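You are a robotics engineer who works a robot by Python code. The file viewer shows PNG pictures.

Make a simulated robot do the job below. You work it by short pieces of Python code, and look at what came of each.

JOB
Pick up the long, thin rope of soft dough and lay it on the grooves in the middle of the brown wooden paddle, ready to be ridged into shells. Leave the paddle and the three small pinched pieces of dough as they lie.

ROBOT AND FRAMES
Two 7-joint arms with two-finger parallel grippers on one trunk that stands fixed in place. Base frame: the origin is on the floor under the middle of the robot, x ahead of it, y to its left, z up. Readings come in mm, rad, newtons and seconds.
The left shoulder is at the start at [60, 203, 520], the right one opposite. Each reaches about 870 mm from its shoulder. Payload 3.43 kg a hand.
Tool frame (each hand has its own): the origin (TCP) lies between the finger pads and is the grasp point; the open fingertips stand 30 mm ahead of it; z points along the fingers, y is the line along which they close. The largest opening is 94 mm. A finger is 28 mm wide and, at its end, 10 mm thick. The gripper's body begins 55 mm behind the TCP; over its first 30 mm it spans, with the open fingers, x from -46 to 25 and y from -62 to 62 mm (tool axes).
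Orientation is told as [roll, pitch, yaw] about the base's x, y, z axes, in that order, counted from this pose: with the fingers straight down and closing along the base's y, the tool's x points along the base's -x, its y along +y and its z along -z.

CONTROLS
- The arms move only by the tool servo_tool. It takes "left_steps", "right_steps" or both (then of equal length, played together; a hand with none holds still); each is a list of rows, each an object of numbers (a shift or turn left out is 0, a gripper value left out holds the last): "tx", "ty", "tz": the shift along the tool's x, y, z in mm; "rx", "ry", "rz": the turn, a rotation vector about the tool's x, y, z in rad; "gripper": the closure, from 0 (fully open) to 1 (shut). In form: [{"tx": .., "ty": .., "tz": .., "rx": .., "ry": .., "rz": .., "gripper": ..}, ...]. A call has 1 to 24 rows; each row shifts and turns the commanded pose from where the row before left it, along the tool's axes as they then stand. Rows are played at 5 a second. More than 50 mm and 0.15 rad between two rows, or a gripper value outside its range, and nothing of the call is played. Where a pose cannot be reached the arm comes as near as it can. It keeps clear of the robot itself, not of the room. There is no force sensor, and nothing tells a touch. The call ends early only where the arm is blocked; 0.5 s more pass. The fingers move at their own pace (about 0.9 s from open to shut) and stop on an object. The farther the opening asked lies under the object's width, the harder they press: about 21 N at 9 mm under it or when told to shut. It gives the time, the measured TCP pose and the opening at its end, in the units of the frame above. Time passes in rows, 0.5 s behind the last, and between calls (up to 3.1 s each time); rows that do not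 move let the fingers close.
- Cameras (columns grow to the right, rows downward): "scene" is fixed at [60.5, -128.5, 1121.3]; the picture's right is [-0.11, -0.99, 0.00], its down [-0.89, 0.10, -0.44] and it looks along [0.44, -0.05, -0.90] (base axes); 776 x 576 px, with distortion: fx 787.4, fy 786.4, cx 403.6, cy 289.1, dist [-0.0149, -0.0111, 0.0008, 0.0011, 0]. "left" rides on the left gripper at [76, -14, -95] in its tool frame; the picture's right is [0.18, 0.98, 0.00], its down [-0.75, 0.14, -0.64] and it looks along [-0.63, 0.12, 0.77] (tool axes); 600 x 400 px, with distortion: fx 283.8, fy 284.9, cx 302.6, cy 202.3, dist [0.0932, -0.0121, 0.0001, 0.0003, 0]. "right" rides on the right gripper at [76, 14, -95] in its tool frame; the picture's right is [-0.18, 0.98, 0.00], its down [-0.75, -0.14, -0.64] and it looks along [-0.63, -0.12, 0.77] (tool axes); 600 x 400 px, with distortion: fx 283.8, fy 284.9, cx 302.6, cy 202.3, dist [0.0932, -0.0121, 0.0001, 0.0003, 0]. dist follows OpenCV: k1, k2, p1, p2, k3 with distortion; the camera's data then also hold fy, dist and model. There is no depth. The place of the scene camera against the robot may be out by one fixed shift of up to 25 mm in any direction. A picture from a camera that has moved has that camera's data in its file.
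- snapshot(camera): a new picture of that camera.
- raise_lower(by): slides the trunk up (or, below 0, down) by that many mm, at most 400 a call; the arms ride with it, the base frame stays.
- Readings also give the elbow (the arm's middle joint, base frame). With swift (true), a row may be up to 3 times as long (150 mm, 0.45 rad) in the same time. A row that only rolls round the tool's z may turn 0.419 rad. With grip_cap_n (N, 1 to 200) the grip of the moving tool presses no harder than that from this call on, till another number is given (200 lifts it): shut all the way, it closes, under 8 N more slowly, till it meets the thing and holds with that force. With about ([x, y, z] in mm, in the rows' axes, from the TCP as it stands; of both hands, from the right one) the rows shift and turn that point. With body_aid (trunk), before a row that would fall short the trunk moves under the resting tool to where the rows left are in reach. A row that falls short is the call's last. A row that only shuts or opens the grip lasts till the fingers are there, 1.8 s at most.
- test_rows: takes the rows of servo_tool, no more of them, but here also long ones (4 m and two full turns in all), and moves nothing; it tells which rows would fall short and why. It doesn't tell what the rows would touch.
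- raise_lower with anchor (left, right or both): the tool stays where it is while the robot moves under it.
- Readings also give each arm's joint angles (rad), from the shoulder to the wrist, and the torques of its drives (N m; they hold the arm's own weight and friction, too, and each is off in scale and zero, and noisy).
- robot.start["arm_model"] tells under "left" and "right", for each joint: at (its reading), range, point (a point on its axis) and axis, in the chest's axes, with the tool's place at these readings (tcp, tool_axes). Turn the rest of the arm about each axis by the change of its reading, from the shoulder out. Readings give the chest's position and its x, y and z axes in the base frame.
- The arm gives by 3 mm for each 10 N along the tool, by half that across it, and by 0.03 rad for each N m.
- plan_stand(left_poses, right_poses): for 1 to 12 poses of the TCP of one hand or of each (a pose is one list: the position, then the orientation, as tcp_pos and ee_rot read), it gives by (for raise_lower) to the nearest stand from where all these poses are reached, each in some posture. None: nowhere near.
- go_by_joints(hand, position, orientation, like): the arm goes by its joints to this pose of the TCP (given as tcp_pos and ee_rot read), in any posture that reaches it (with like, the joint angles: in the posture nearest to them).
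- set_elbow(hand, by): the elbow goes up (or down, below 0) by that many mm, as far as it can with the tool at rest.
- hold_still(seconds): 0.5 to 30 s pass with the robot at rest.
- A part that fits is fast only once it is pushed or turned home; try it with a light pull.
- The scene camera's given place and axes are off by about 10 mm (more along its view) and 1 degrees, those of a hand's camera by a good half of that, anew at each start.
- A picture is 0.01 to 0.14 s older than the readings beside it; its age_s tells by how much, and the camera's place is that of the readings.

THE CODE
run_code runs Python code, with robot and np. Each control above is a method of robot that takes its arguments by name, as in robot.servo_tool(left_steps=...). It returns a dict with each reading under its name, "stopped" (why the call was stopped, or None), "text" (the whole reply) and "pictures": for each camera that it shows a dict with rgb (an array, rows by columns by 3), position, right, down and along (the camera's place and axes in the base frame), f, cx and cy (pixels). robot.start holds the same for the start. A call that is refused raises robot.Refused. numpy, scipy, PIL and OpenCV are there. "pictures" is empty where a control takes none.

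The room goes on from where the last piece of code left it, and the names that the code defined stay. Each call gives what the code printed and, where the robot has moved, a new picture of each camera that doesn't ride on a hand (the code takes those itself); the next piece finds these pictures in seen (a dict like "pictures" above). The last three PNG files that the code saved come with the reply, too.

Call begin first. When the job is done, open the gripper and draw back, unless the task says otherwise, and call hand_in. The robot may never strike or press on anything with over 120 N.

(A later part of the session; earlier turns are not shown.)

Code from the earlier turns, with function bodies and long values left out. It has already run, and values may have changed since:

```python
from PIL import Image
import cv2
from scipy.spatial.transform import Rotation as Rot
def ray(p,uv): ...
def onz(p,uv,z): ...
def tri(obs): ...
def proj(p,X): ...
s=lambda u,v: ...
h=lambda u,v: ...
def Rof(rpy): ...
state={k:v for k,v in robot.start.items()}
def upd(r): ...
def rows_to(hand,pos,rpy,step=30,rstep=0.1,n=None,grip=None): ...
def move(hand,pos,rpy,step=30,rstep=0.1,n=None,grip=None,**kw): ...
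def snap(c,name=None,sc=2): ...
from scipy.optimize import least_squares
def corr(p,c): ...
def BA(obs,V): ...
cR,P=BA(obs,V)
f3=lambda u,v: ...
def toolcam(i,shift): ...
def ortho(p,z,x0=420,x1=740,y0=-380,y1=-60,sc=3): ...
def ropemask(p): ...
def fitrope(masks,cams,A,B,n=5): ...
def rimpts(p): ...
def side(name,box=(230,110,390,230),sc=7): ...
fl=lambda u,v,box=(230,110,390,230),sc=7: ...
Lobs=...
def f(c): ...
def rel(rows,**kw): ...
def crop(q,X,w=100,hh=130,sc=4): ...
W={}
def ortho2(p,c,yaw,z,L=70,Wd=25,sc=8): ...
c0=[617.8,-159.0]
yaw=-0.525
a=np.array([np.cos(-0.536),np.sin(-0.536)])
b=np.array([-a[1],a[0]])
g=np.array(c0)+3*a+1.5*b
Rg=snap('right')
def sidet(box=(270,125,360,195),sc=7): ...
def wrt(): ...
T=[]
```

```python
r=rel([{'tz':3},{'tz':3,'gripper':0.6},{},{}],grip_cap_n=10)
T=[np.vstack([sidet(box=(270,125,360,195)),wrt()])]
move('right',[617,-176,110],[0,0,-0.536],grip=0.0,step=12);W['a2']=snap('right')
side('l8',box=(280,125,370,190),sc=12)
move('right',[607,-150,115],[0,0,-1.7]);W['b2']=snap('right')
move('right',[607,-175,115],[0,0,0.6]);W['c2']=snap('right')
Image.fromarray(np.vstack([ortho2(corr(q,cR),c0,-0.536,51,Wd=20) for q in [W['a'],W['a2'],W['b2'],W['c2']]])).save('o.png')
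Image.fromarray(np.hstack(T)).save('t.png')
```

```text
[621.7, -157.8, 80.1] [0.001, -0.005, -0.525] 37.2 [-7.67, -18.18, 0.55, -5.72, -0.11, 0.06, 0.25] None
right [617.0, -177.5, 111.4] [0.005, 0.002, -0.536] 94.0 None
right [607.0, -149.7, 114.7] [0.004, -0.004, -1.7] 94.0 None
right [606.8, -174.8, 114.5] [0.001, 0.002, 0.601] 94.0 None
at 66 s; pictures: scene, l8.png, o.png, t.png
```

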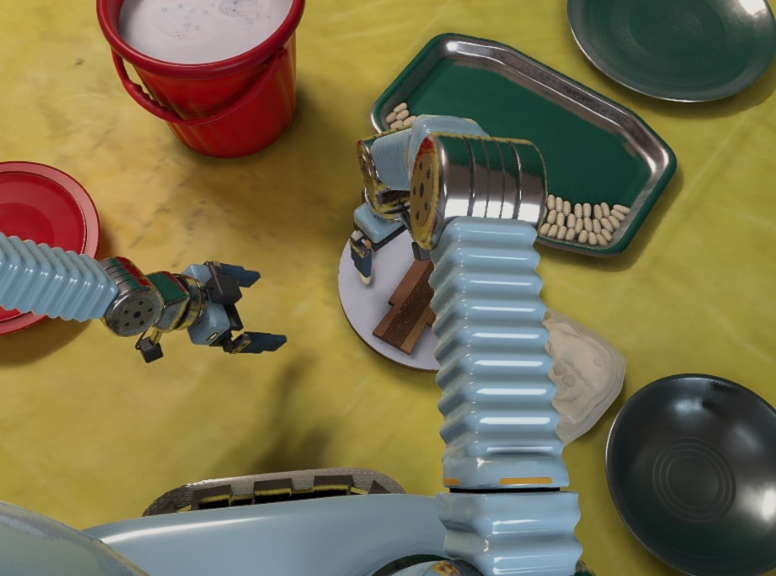

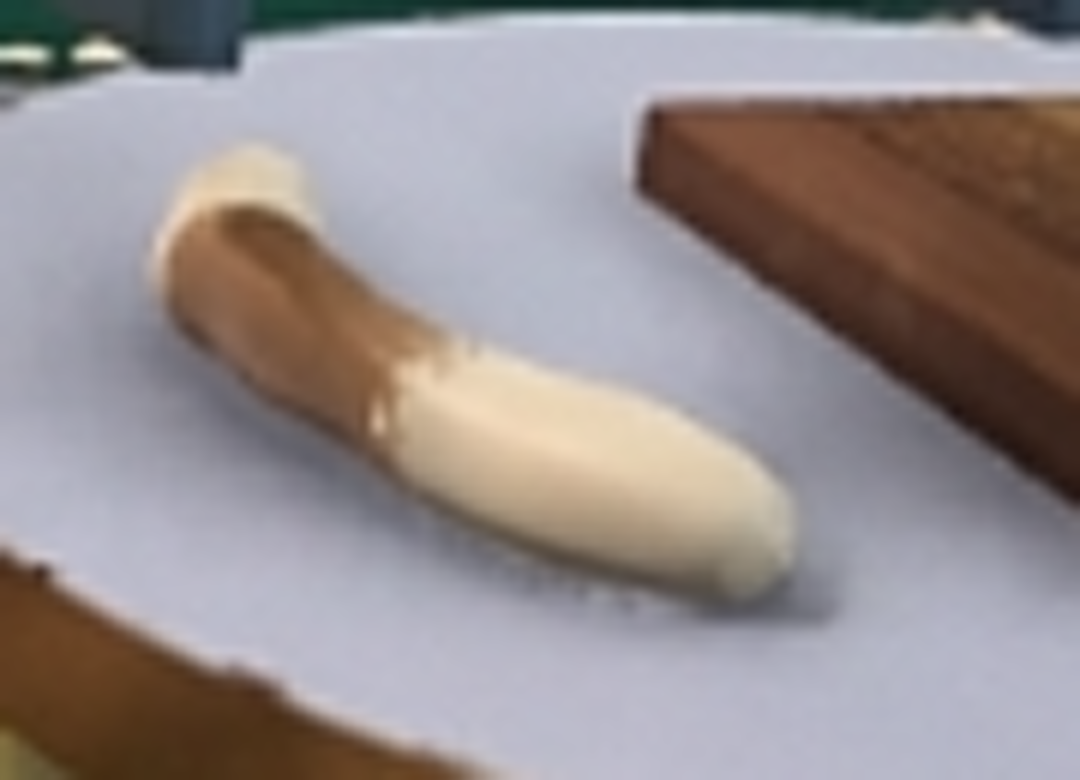

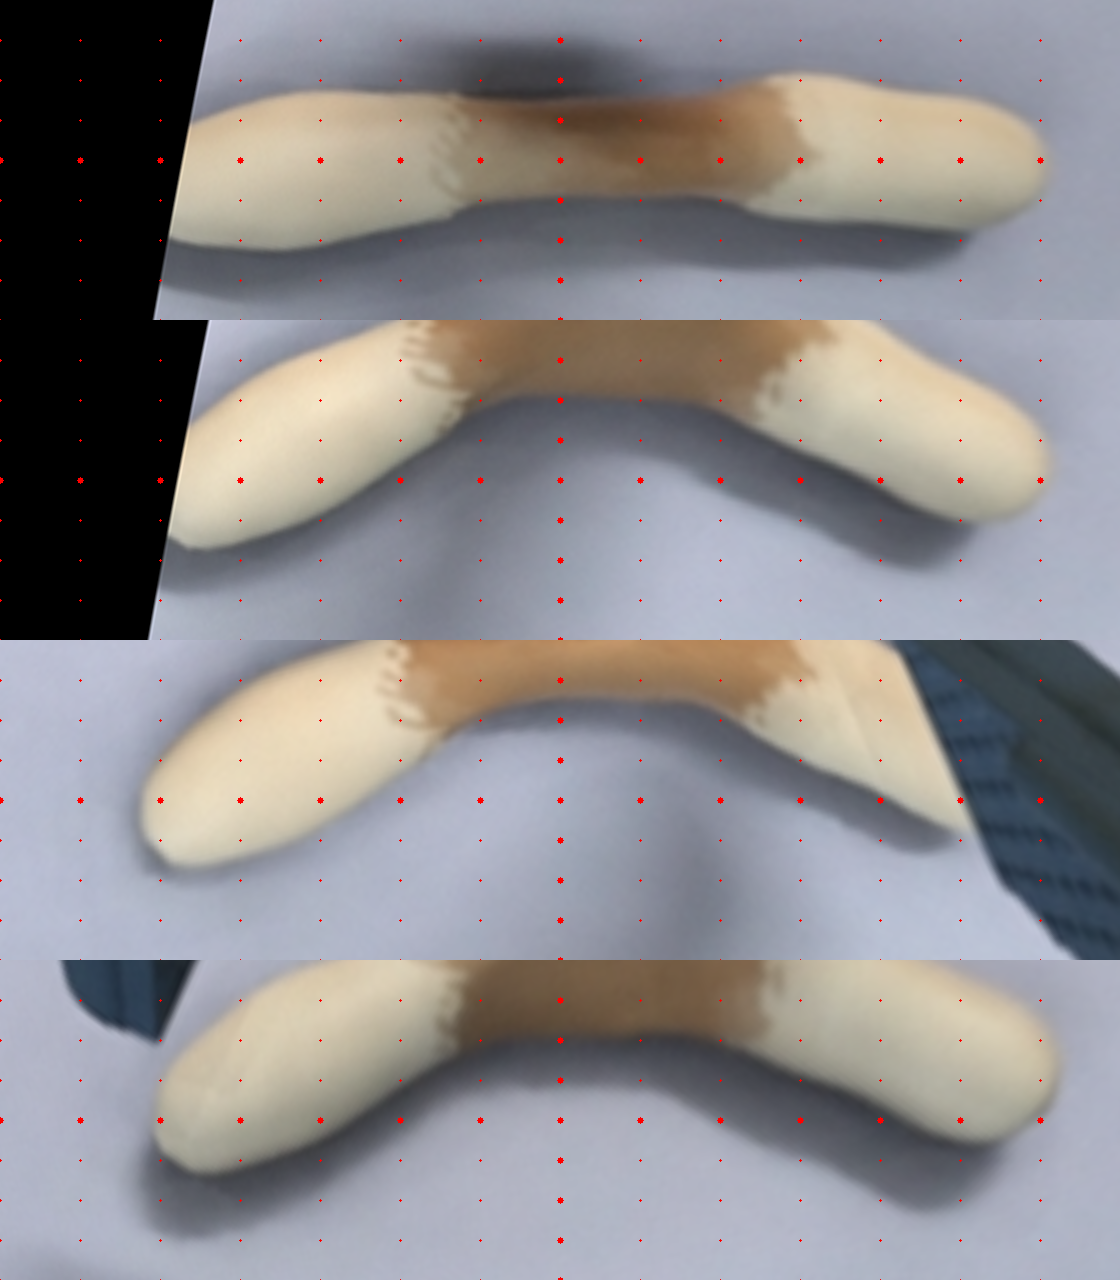

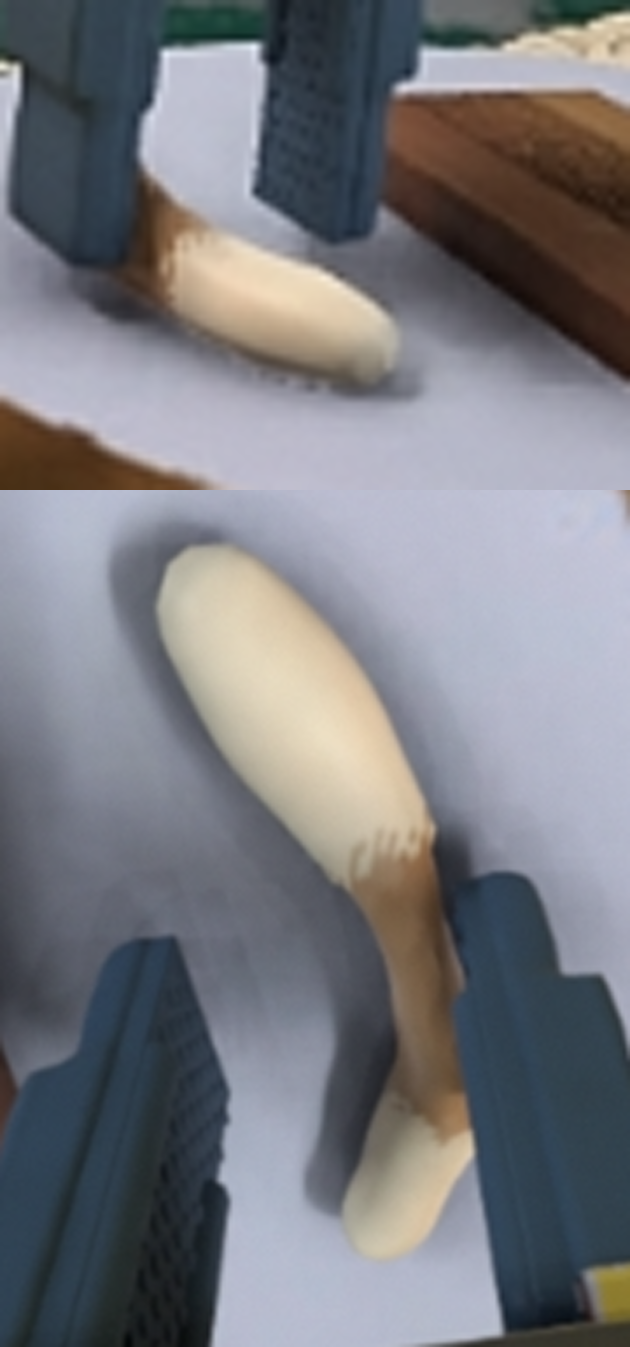

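```python
Image.fromarray(np.vstack([ortho2(corr(q,cR),np.array(c0)+10*b,-0.536,51,Wd=25) for q in [W['a2'],W['b2'],W['c2']]])).save('o.png')
move('right',[610,-140,120],[0,0,-0.536]);W['d2']=snap('right')
Image.fromarray(np.hstack([crop(W['d2'],[625,-145,52],80,110),crop(W['b2'],[625,-145,52],110,110)])).save('t.png')
side('l9',box=(280,125,370,190),sc=12)
```

```text
right [609.7, -140.9, 121.2] [0.001, 0.003, -0.541] 94.0 None
at 69 s; pictures: scene, o.png, t.png, l9.png
```

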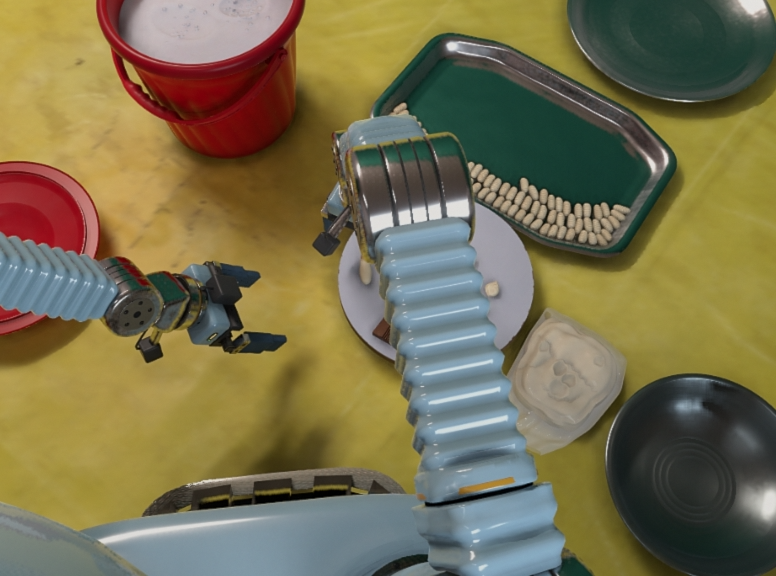

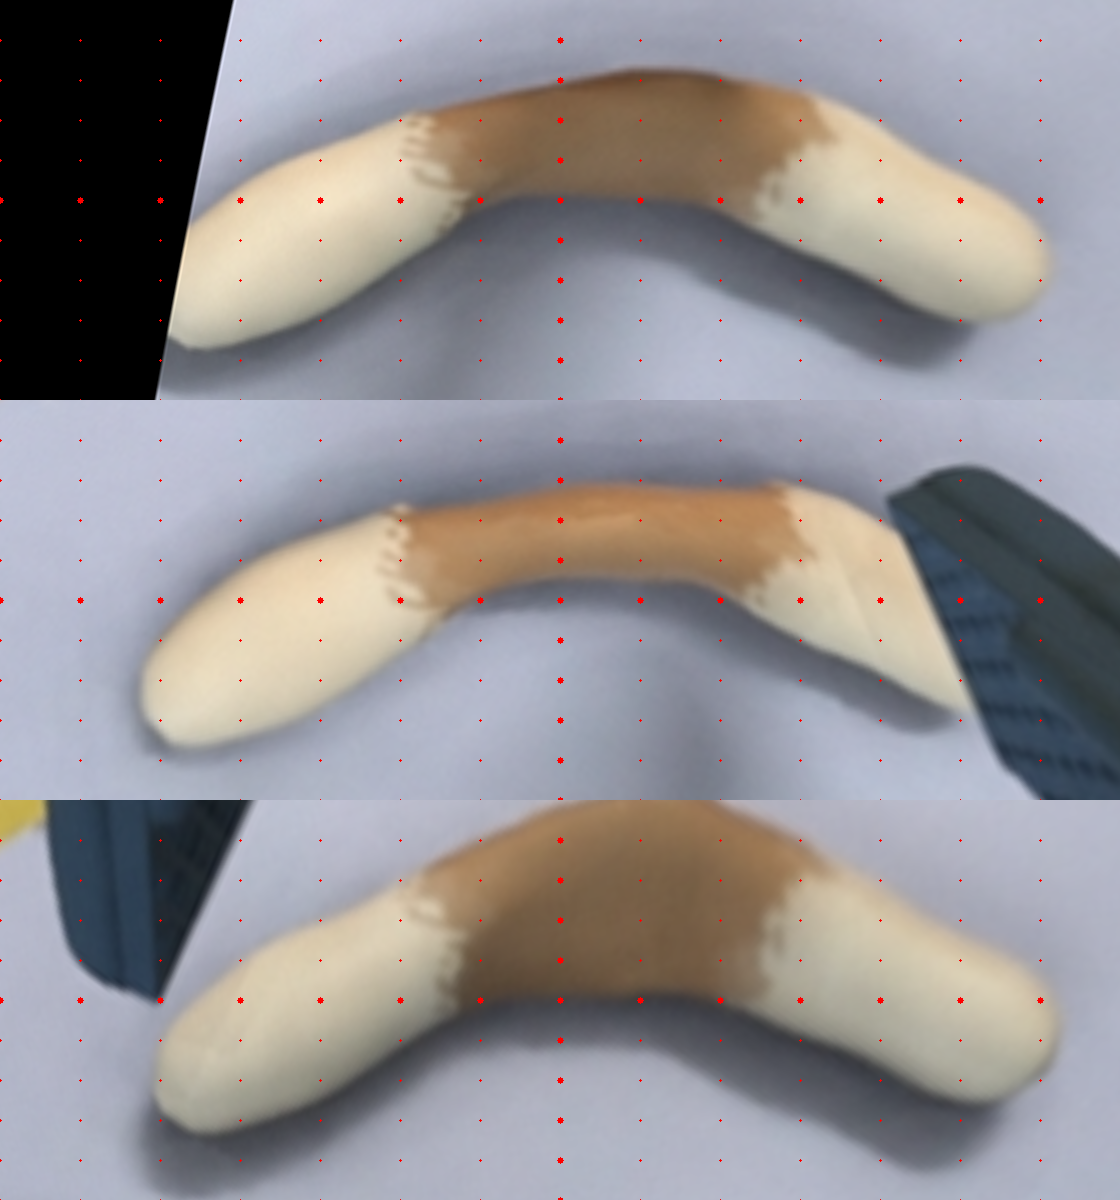

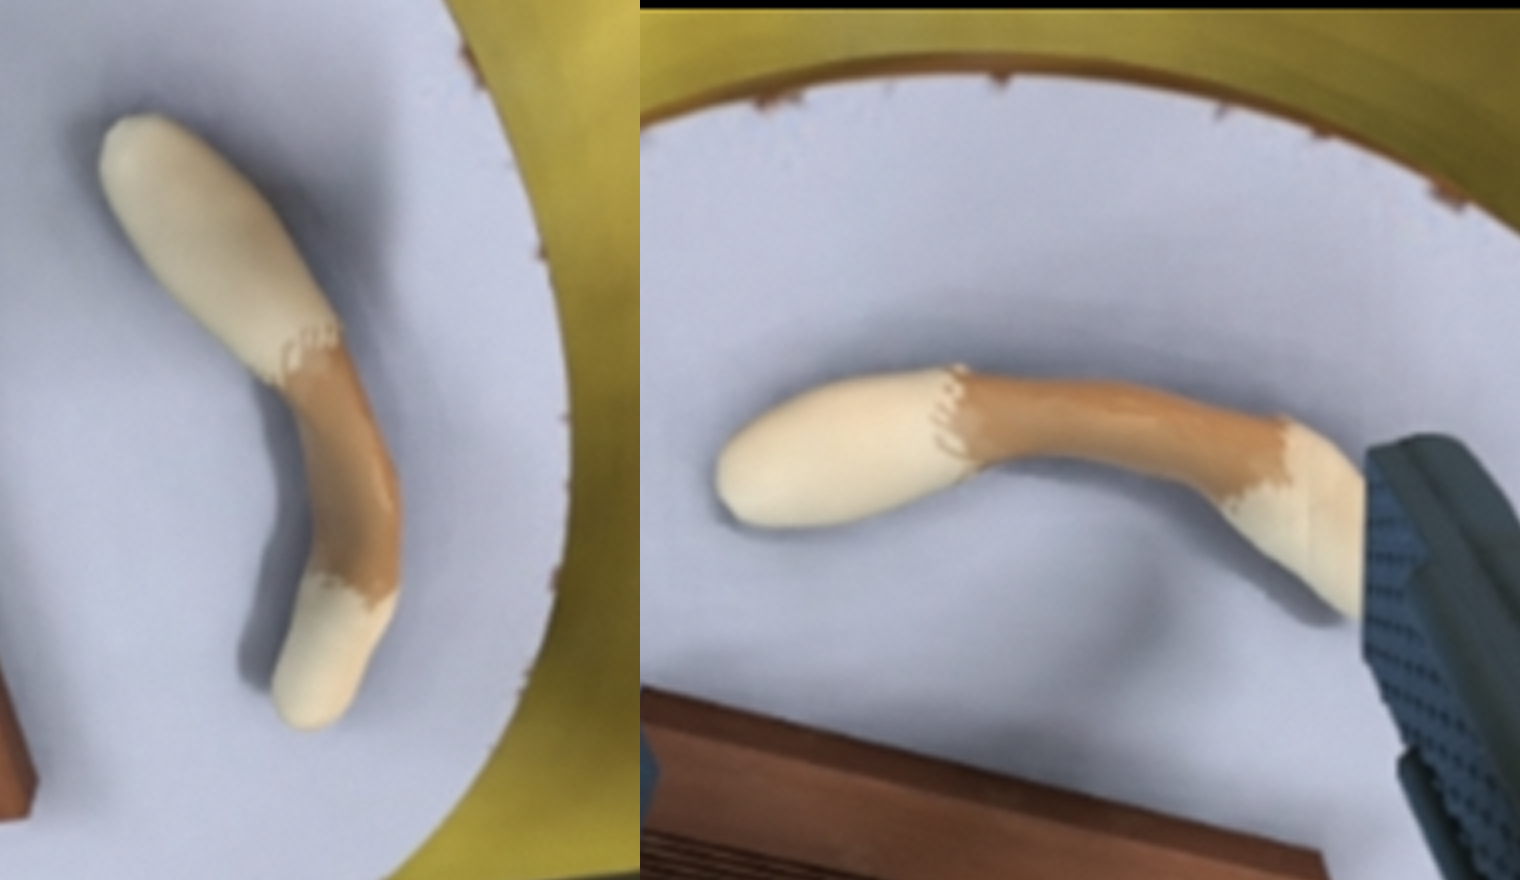

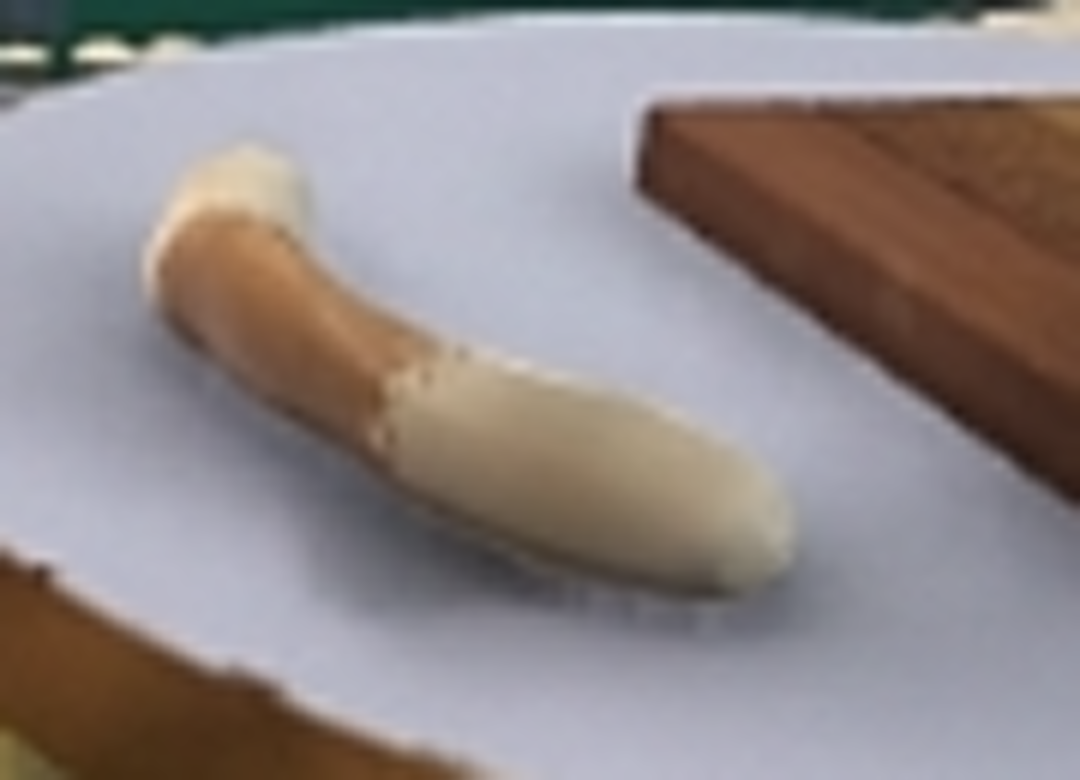

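```python
G=lambda mm:float(1-mm/94)
move('right',[625,-185,150],[0,0,-0.536])
def both(gl,gr,cap,n=1):
    r=upd(robot.servo_tool(left_steps=[{'gripper':G(gl)}]+[{}]*n,right_steps=[{'gripper':G(gr)}]+[{}]*n,grip_cap_n=cap))
    print('cap',cap,'cmd',gl,gr,'->',r['left_opening'],r['right_opening'],'t',r['t']);return r
both(40,40,20)
both(24,24,1.5)
r=robot.hold_still(seconds=1);print(r['left_opening'],r['right_opening'])
both(18,18,1.5)
r=robot.hold_still(seconds=1);print(r['left_opening'],r['right_opening'])
both(14,14,1.5)
r=robot.hold_still(seconds=1);print(r['left_opening'],r['right_opening'])
both(22,22,1.5)
both(14,14,1.0)
both(45,45,20)
yw=-0.50
print(robot.plan_stand(left_poses=[[588,-138,76,0,-0.26,yw],[514,-198,88,0,-0.26,-0.63]],right_poses=[[661,-174,76,0,-0.1,yw+np.pi],[583,-246,88,0,-0.1,-0.63+np.pi]]))
q=snap('left');Image.fromarray(cv2.resize(q['rgb'][::-1,::-1],None,fx=2,fy=2,interpolation=cv2.INTER_CUBIC)).save('l.png')
```

```text
right [625.4, -184.2, 150.1] [0.001, 0.001, -0.532] 94.0 None
cap 20 cmd 40 40 -> 40.4 40.1 t 71.0
cap 1.5 cmd 24 24 -> 24.7 23.8 t 72.4
24.7 23.8
cap 1.5 cmd 18 18 -> 16.7 18.0 t 74.4
17.7 18.0
cap 1.5 cmd 14 14 -> 13.9 13.8 t 76.0
13.9 13.8
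cap 1.5 cmd 22 22 -> 21.5 21.8 t 77.8
cap 1.0 cmd 14 14 -> 12.6 14.9 t 79.5
cap 20 cmd 45 45 -> 44.8 44.7 t 80.2
{'stopped': None, 'text': 'by: None', 'by': None, 'pictures': {}}
at 80 s; pictures: scene, l.png
```

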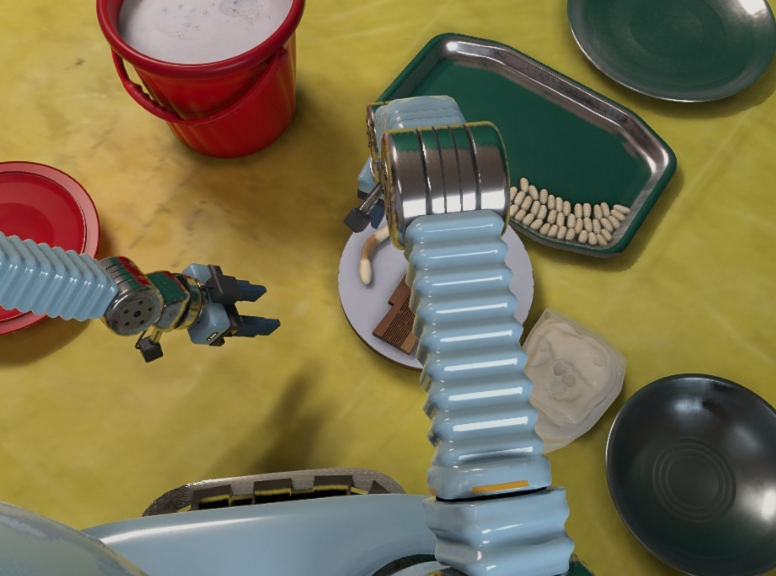

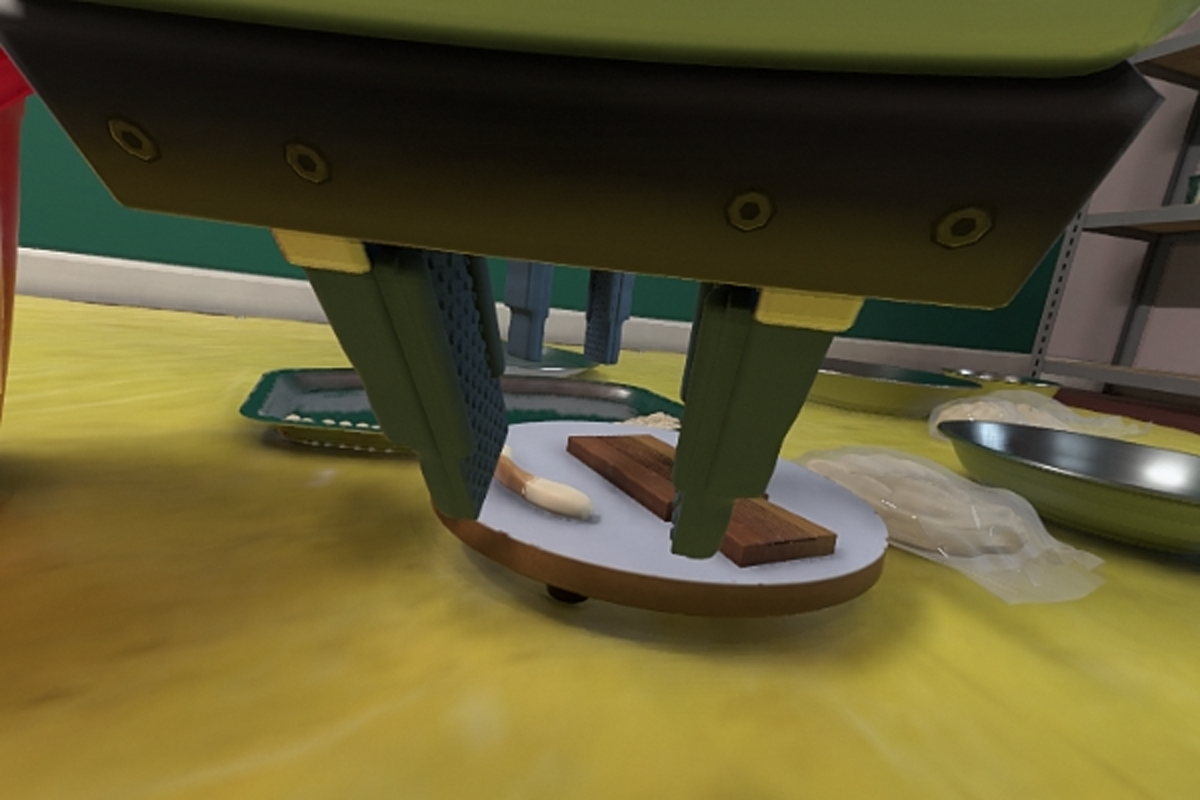

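```python
for pit in [-0.2,-0.3,-0.4,-0.5]:
    print('L',pit,robot.plan_stand(left_poses=[[588,-138,76,0,pit,yw]])['by'],robot.plan_stand(left_poses=[[514,-198,88,0,pit,-0.63]])['by'])
for pit in [0.1,0,-0.05,-0.1,-0.15]:
    print('R',pit,robot.plan_stand(right_poses=[[661,-174,76,0,pit,yw+np.pi]])['by'],robot.plan_stand(right_poses=[[583,-246,88,0,pit,-0.63+np.pi]])['by'])
```

```text
L -0.2 None 0.0
L -0.3 None 0.0
L -0.4 None 0.0
L -0.5 0.0 0.0
R 0.1 None 0.0
R 0 None 0.0
R -0.05 None 0.0
R -0.1 None 0.0
R -0.15 None 0.0
at 80 s; pictures: scene
```

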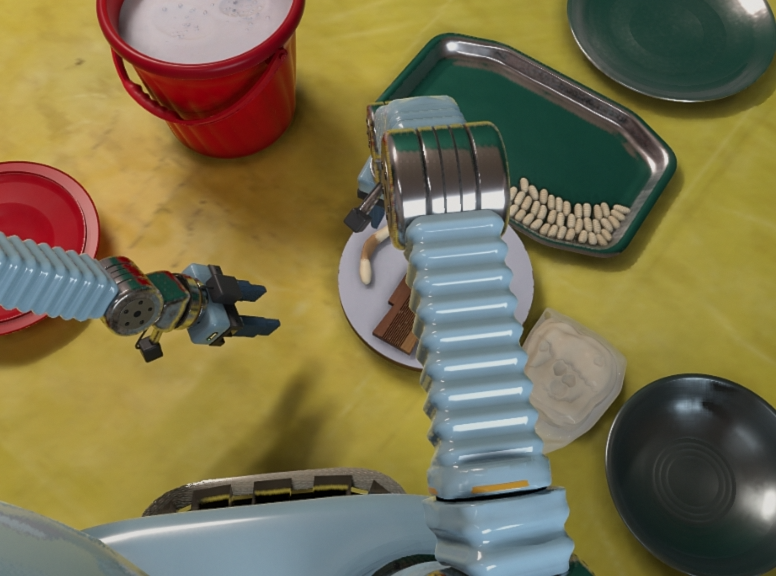

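```python
def tst(hand,seq):
    sv=dict(state);rows=[]
    for pos,rpy in seq:
        rows+=rows_to(hand,pos,rpy,n=1);state[hand+'_tcp_pos']=pos;state[hand+'_ee_rot']=rpy
    state.update(sv)
    print(hand,seq[-1],robot.test_rows(**{hand+'_steps':rows})['text'])
for x,y in [(661,-174),(650,-170),(640,-170)]:
  for pit in [0,-0.1]:
    tst('right',[([625,-185,150],[0,0,1.0]),([625,-185,150],[0,0,yw+np.pi]),([x,y,76],[0,pit,yw+np.pi])])
tst('right',[([661,-174,76],[0,0,yw])])
for z in [76,110,150]:
    print(z,robot.plan_stand(right_poses=[[661,-174,z,0,0,yw]])['by'],robot.plan_stand(right_poses=[[640,-174,z,0,0,yw]])['by'])
```

```text
right ([661, -174, 76], [0, 0, 2.641592653589793]) every row is in reach
right ([661, -174, 76], [0, -0.1, 2.641592653589793]) every row is in reach
right ([650, -170, 76], [0, 0, 2.641592653589793]) every row is in reach
right ([650, -170, 76], [0, -0.1, 2.641592653589793]) every row is in reach
right ([640, -170, 76], [0, 0, 2.641592653589793]) every row is in reach
right ([640, -170, 76], [0, -0.1, 2.641592653589793]) every row is in reach
right ([661, -174, 76], [0, 0, -0.5]) every row is in reach
76 None 0.0
110 None 0.0
150 0.0 0.0
at 80 s; pictures: scene
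```

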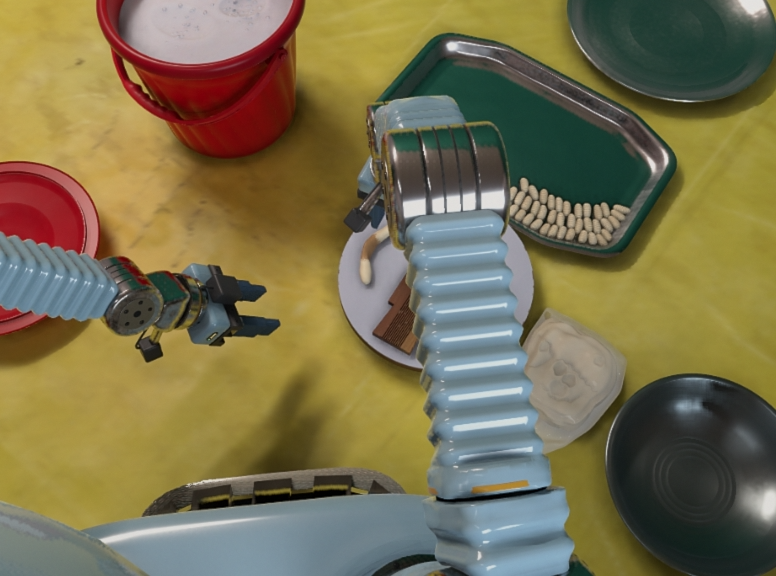

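```python
r=upd(robot.raise_lower(by=-55,anchor='both'));print(r['left_tcp_pos'],r['right_tcp_pos'],r['chest position'],r['right_elbow'],r['left_elbow'],r['stopped'])
A=np.array(c0)-33.5*a+5*b;B=np.array(c0)+44*a+8*b
u=(B-A)/np.linalg.norm(B-A);yw=float(np.arctan2(u[1],u[0]));print(A,B,yw)
def gpose(pt,yaw_,th,zlow):
    z=zlow+30*np.cos(th)+14*np.sin(th)
    back=(30*np.cos(th)+14*np.sin(th)-8.5)*np.tan(th)
    return [pt[0]-back*np.cos(yaw_),pt[1]-back*np.sin(yaw_),z],[0,-th,yaw_]
move('right',[640,-180,150],[0,0,1.05],rstep=0.14)
pR,oR=gpose(B,yw+np.pi,0.1,43.5+35)
r=move('right',[pR[0],pR[1],150],[0,0,yw+np.pi],rstep=0.14)
r=move('right',pR,oR,step=15);print(r['right_elbow'],r['right_joint angles'])
for th in [0.2,0.26,0.32,0.4]:
    pL,oL=gpose(A,yw,th,43.5+35)
    print(th,robot.test_rows(left_steps=rows_to('left',pL,oL))['text'])
q=snap('left');Image.fromarray(cv2.resize(q['rgb'][::-1,::-1],None,fx=2,fy=2,interpolation=cv2.INTER_CUBIC)).save('l.png')
Rh=snap('right','r')
```

```text
[505.8, 25.3, 139.1] [625.3, -184.1, 150.5] [-0.3, 0.2, 464.8] [388.6, -199.5, 566.1] [373.4, 323.3, 544.2] None
[ 591.55160027 -137.59272293] [ 659.71497618 -174.59277947] -0.4973096399145063
right [639.6, -179.8, 150.3] [-0.002, 0.004, 1.045] 44.7 None
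right [662.4, -176.8, 149.3] [0.002, -0.006, 2.651] 44.7 None
right [661.2, -175.0, 109.3] [-0.004, -0.098, 2.638] 44.7 None
[400.1, -255.4, 451.3] [0.182, 1.45, 0.328, 0.784, -0.726, 1.096, -2.354]
0.2 every row is in reach
0.26 every row is in reach
0.32 every row is in reach
0.4 every row is in reach
at 89 s; pictures: scene, l.png, r.png
```

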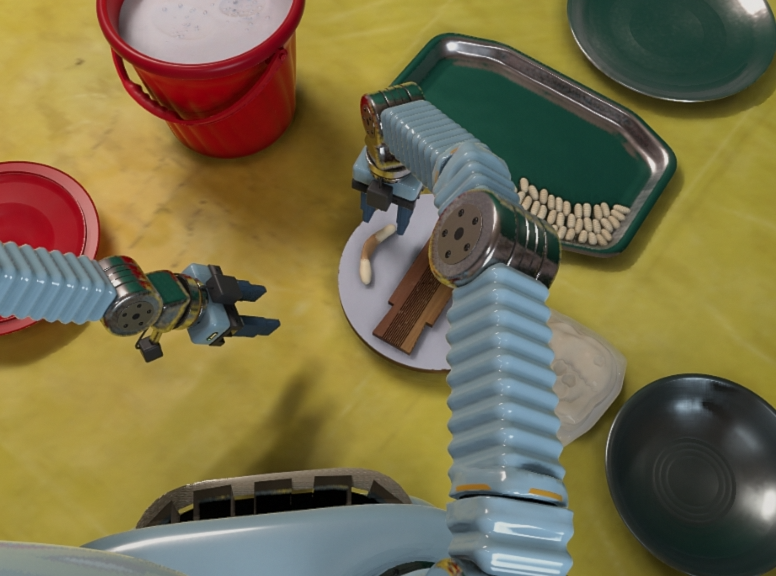

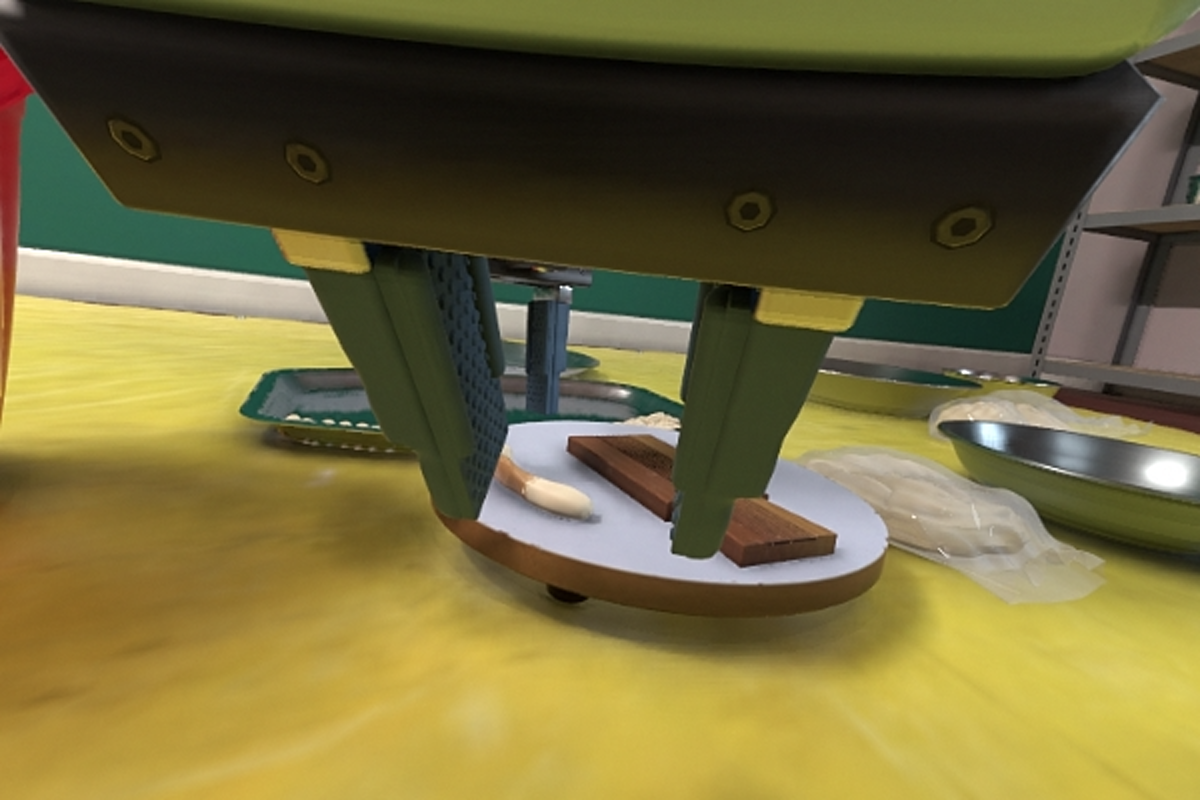

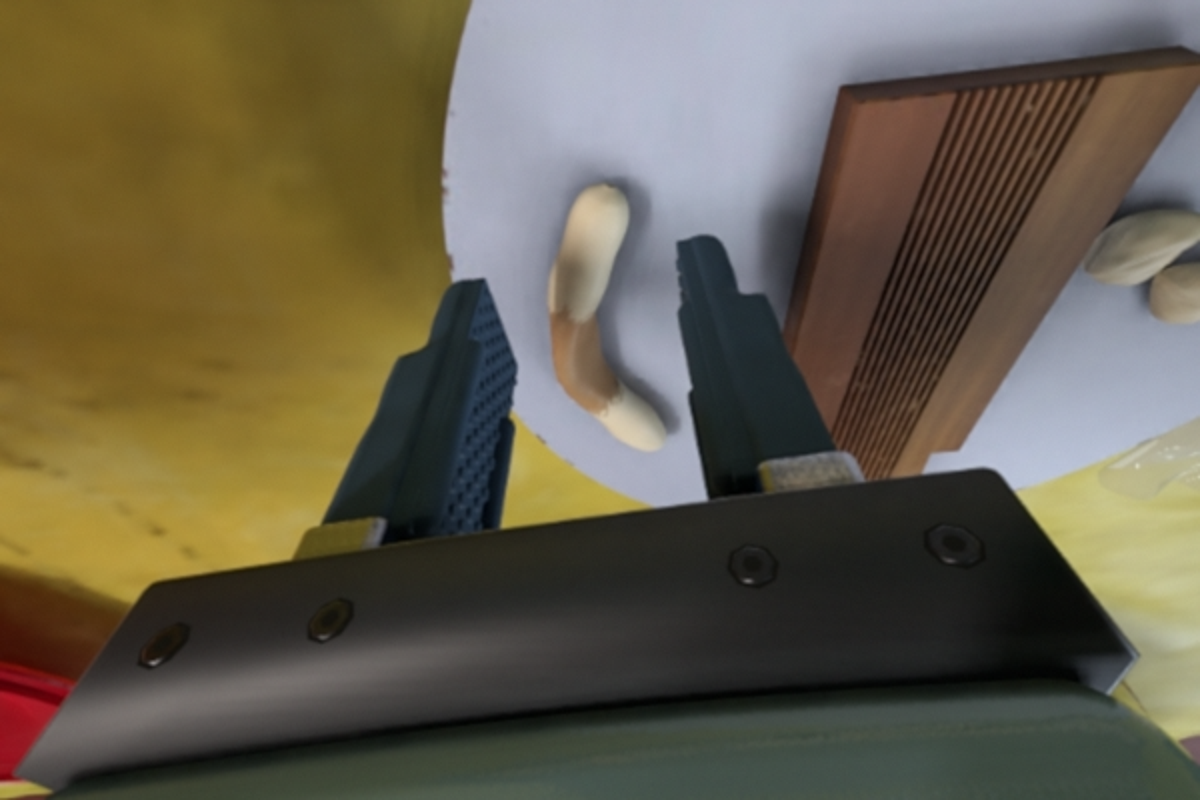

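```python
thL=0.28
pL,oL=gpose(A,yw,thL,43.5+35)
r=move('left',[pL[0]-40*u[0],pL[1]-40*u[1],pL[2]+10],oL,step=25);print(r['left_elbow'],r['left_joint angles'])
La=snap('left','la');Rh=snap('right','r')
```

```text
left [550.7, -115.7, 123.0] [-0.002, -0.281, -0.495] 44.8 None
[339.5, 29.8, 570.9] [-0.642, 1.361, -0.253, 1.417, -0.222, 0.29, 0.272]
at 91 s; pictures: scene, la.png, r.png
```

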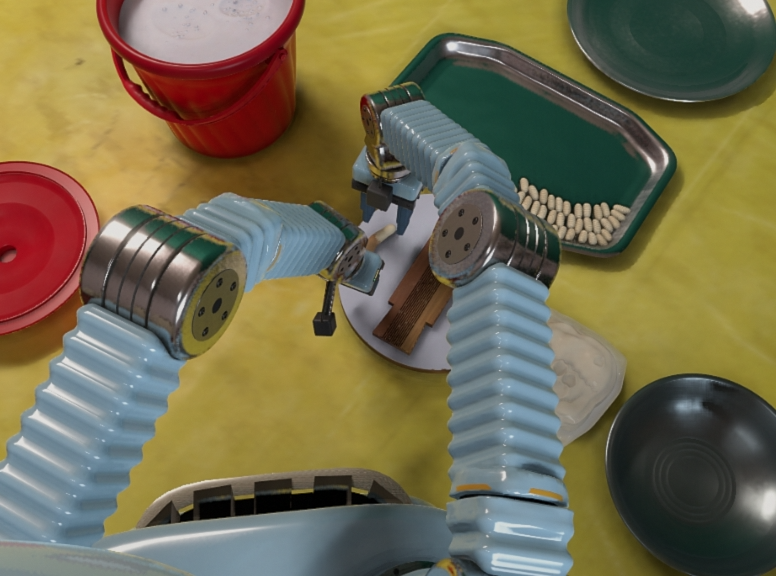

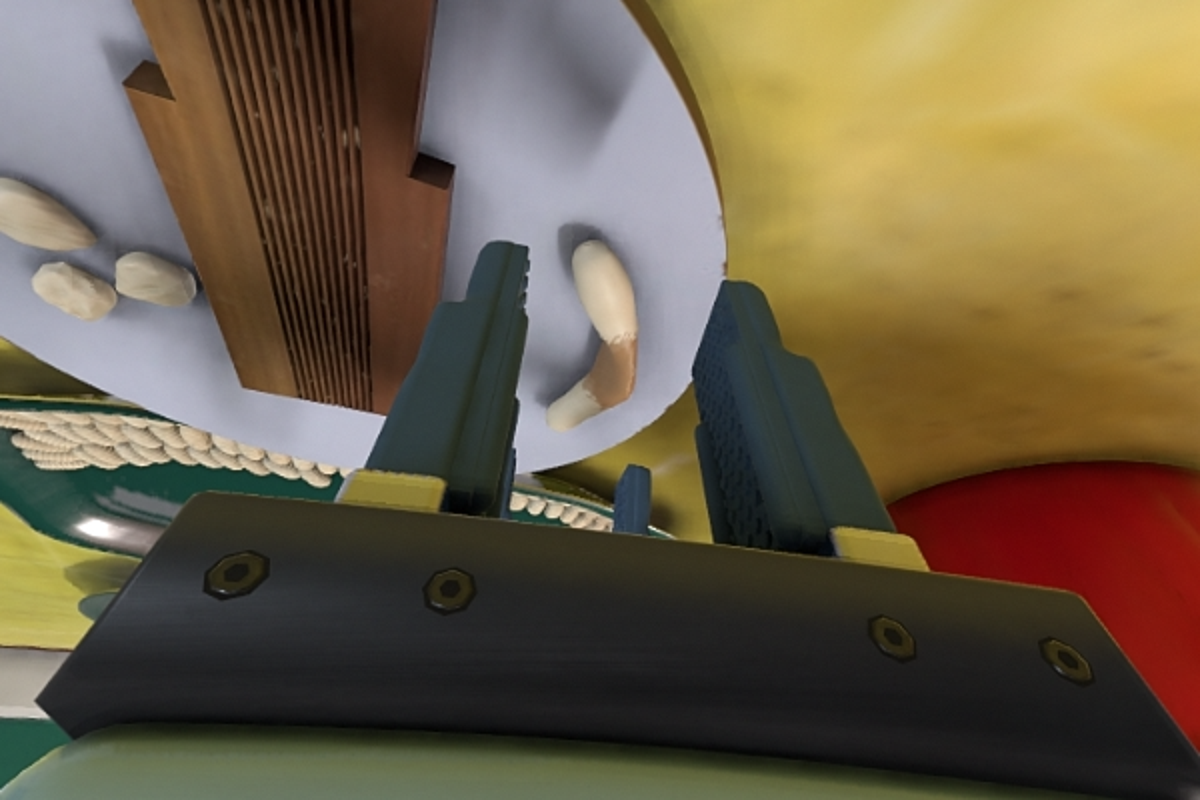

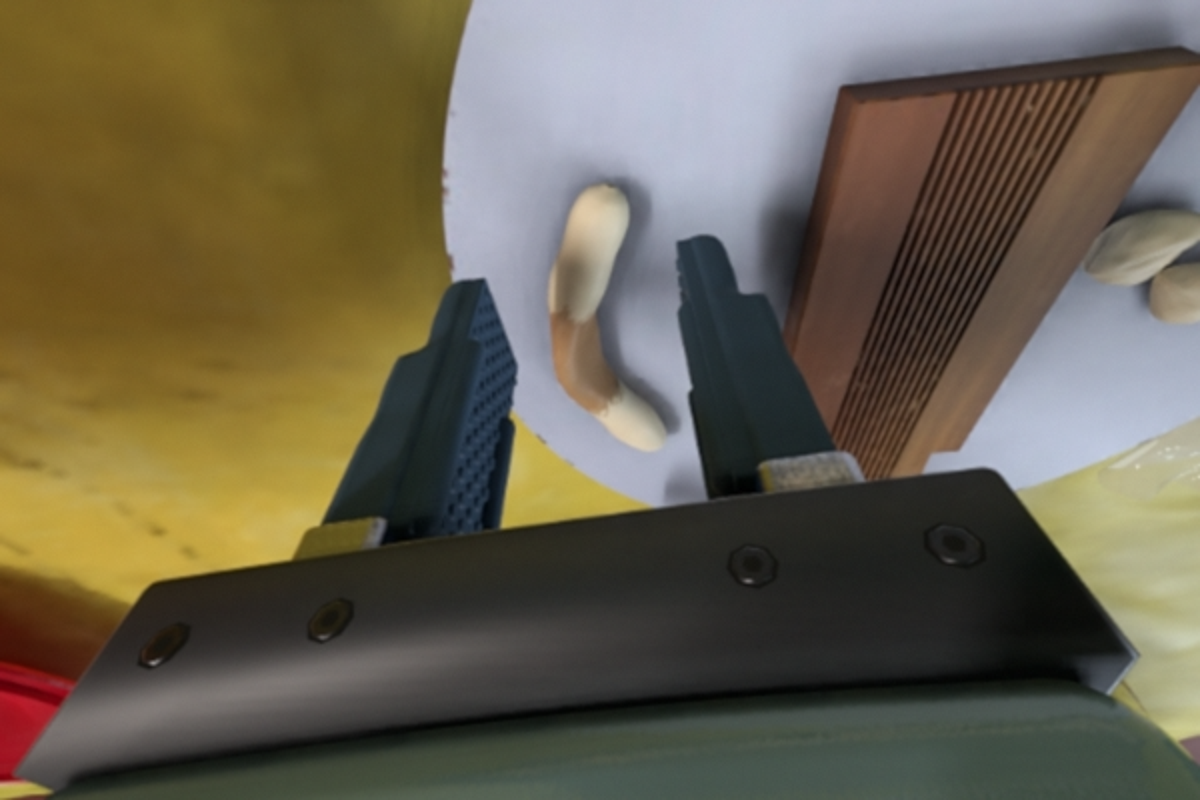

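```python
KLt=np.r_[P['KL'][:2],54.5]
Lobs2=Lobs[:2]+Lobs[3:5]+[(La,h(447,189),KLt),(La,h(455,166),np.r_[P['KL'][:2],42.8]),(La,h(122,84),P['KR']),(La,h(243,387),P['FR']),(La,h(372,411),P['GFL']),(La,h(299,398),P['GFR'])]
def f(c):
    return np.r_[c[:3]/4,c[3:]/.008,np.concatenate([(proj(corr(p,c),X)[0]-uv)/.7 for p,uv,X in Lobs2])]
s_=least_squares(f,np.zeros(6),x_scale=[1,1,1,.003,.003,.003]);cL=s_.x;print(cL.round(3),s_.fun.round(1))
r=move('left',pL,oL,step=10);print(pL,oL,r['left_elbow'])
def mv2rows(dL,dR,dyaw,fr):
    out={}
    for hand,d in [('left',dL),('right',dR)]:
        Rc=Rof(state[hand+'_ee_rot']);rows=[]
        for i in range(len(d)):
            t=Rc.T@np.array(d[i],float);w=Rc.T@np.array([0,0,dyaw[i]])
            rows.append({k:float(v) for k,v in zip(['tx','ty','tz','rx','ry','rz'],np.r_[t,w])})
            Rc=Rc@Rot.from_rotvec(w).as_matrix()
        out[hand+'_steps']=rows
    return out
gc=(P['GNL']+P['GNR']+P['GFL']+P['GFR'])[:2]/4
gd=(P['GFL']+P['GFR']-P['GNL']-P['GNR'])[:2];gyaw=float(np.arctan2(gd[1],gd[0]));gd/=np.linalg.norm(gd);print(gc,gyaw)
def carry(mid0,mid1,dyaw,dz,fr):
    # rigid motion of both hands; fr = cumulative fractions, dz = cumulative heights
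    ds={}
    for hand in['left','right']:
        p=np.array(state[hand+'_tcp_pos'],float);pts=[p]
        for f_,z in zip(fr,dz):
            Rz=Rot.from_euler('z',dyaw*f_).as_matrix()[:2,:2]
            pts.append(np.r_[mid0+(mid1-mid0)*f_+Rz@(p[:2]-mid0),p[2]+z])
        ds[hand]=np.diff(pts,axis=0)
    return mv2rows(ds['left'],ds['right'],np.diff(np.r_[0,fr])*dyaw,fr)
mid=(A+B)/2
print(robot.test_rows(**carry(mid,gc+5*gd,gyaw-yw,[-35,-10,-10,-10,-10,-10,-23],[0,0,.25,.5,.75,1,1]))['text'])
Lb=snap('left','lb');Rh=snap('right','r')
Image.fromarray(np.vstack([ortho2(q,mid,yw,51,Wd=25) for q in [corr(Rh,cR),corr(Lb,cL),corr(W['d2'],cR)]])).save('o.png')
```

```text
[ 1.442e+00  3.305e+00  4.310e-01 -3.000e-03 -1.600e-02 -1.100e-02] [ 0.4  0.8  0.1 -0.3 -2.  -1.4  1.7  2.7  2.5  1.8 -2.4  0.3 -2.8  0.8
 -1.4  0.9 -0.9 -0.3  0.7 -0.5  1.4 -2.1  0.8 -0.4  1.  -1.8]
left [583.6, -134.0, 111.9] [-0.006, -0.278, -0.496] 44.8 None
[np.float64(585.4355499852242), np.float64(-134.27284326106113), np.float64(111.20064222922073)] [0, -0.28, -0.4973096399145063] [352.4, 27.8, 526.9]
[ 548.13011955 -220.21410197] -0.6304334885148155
every row is in reach
at 92 s; pictures: scene, lb.png, r.png, o.png
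```

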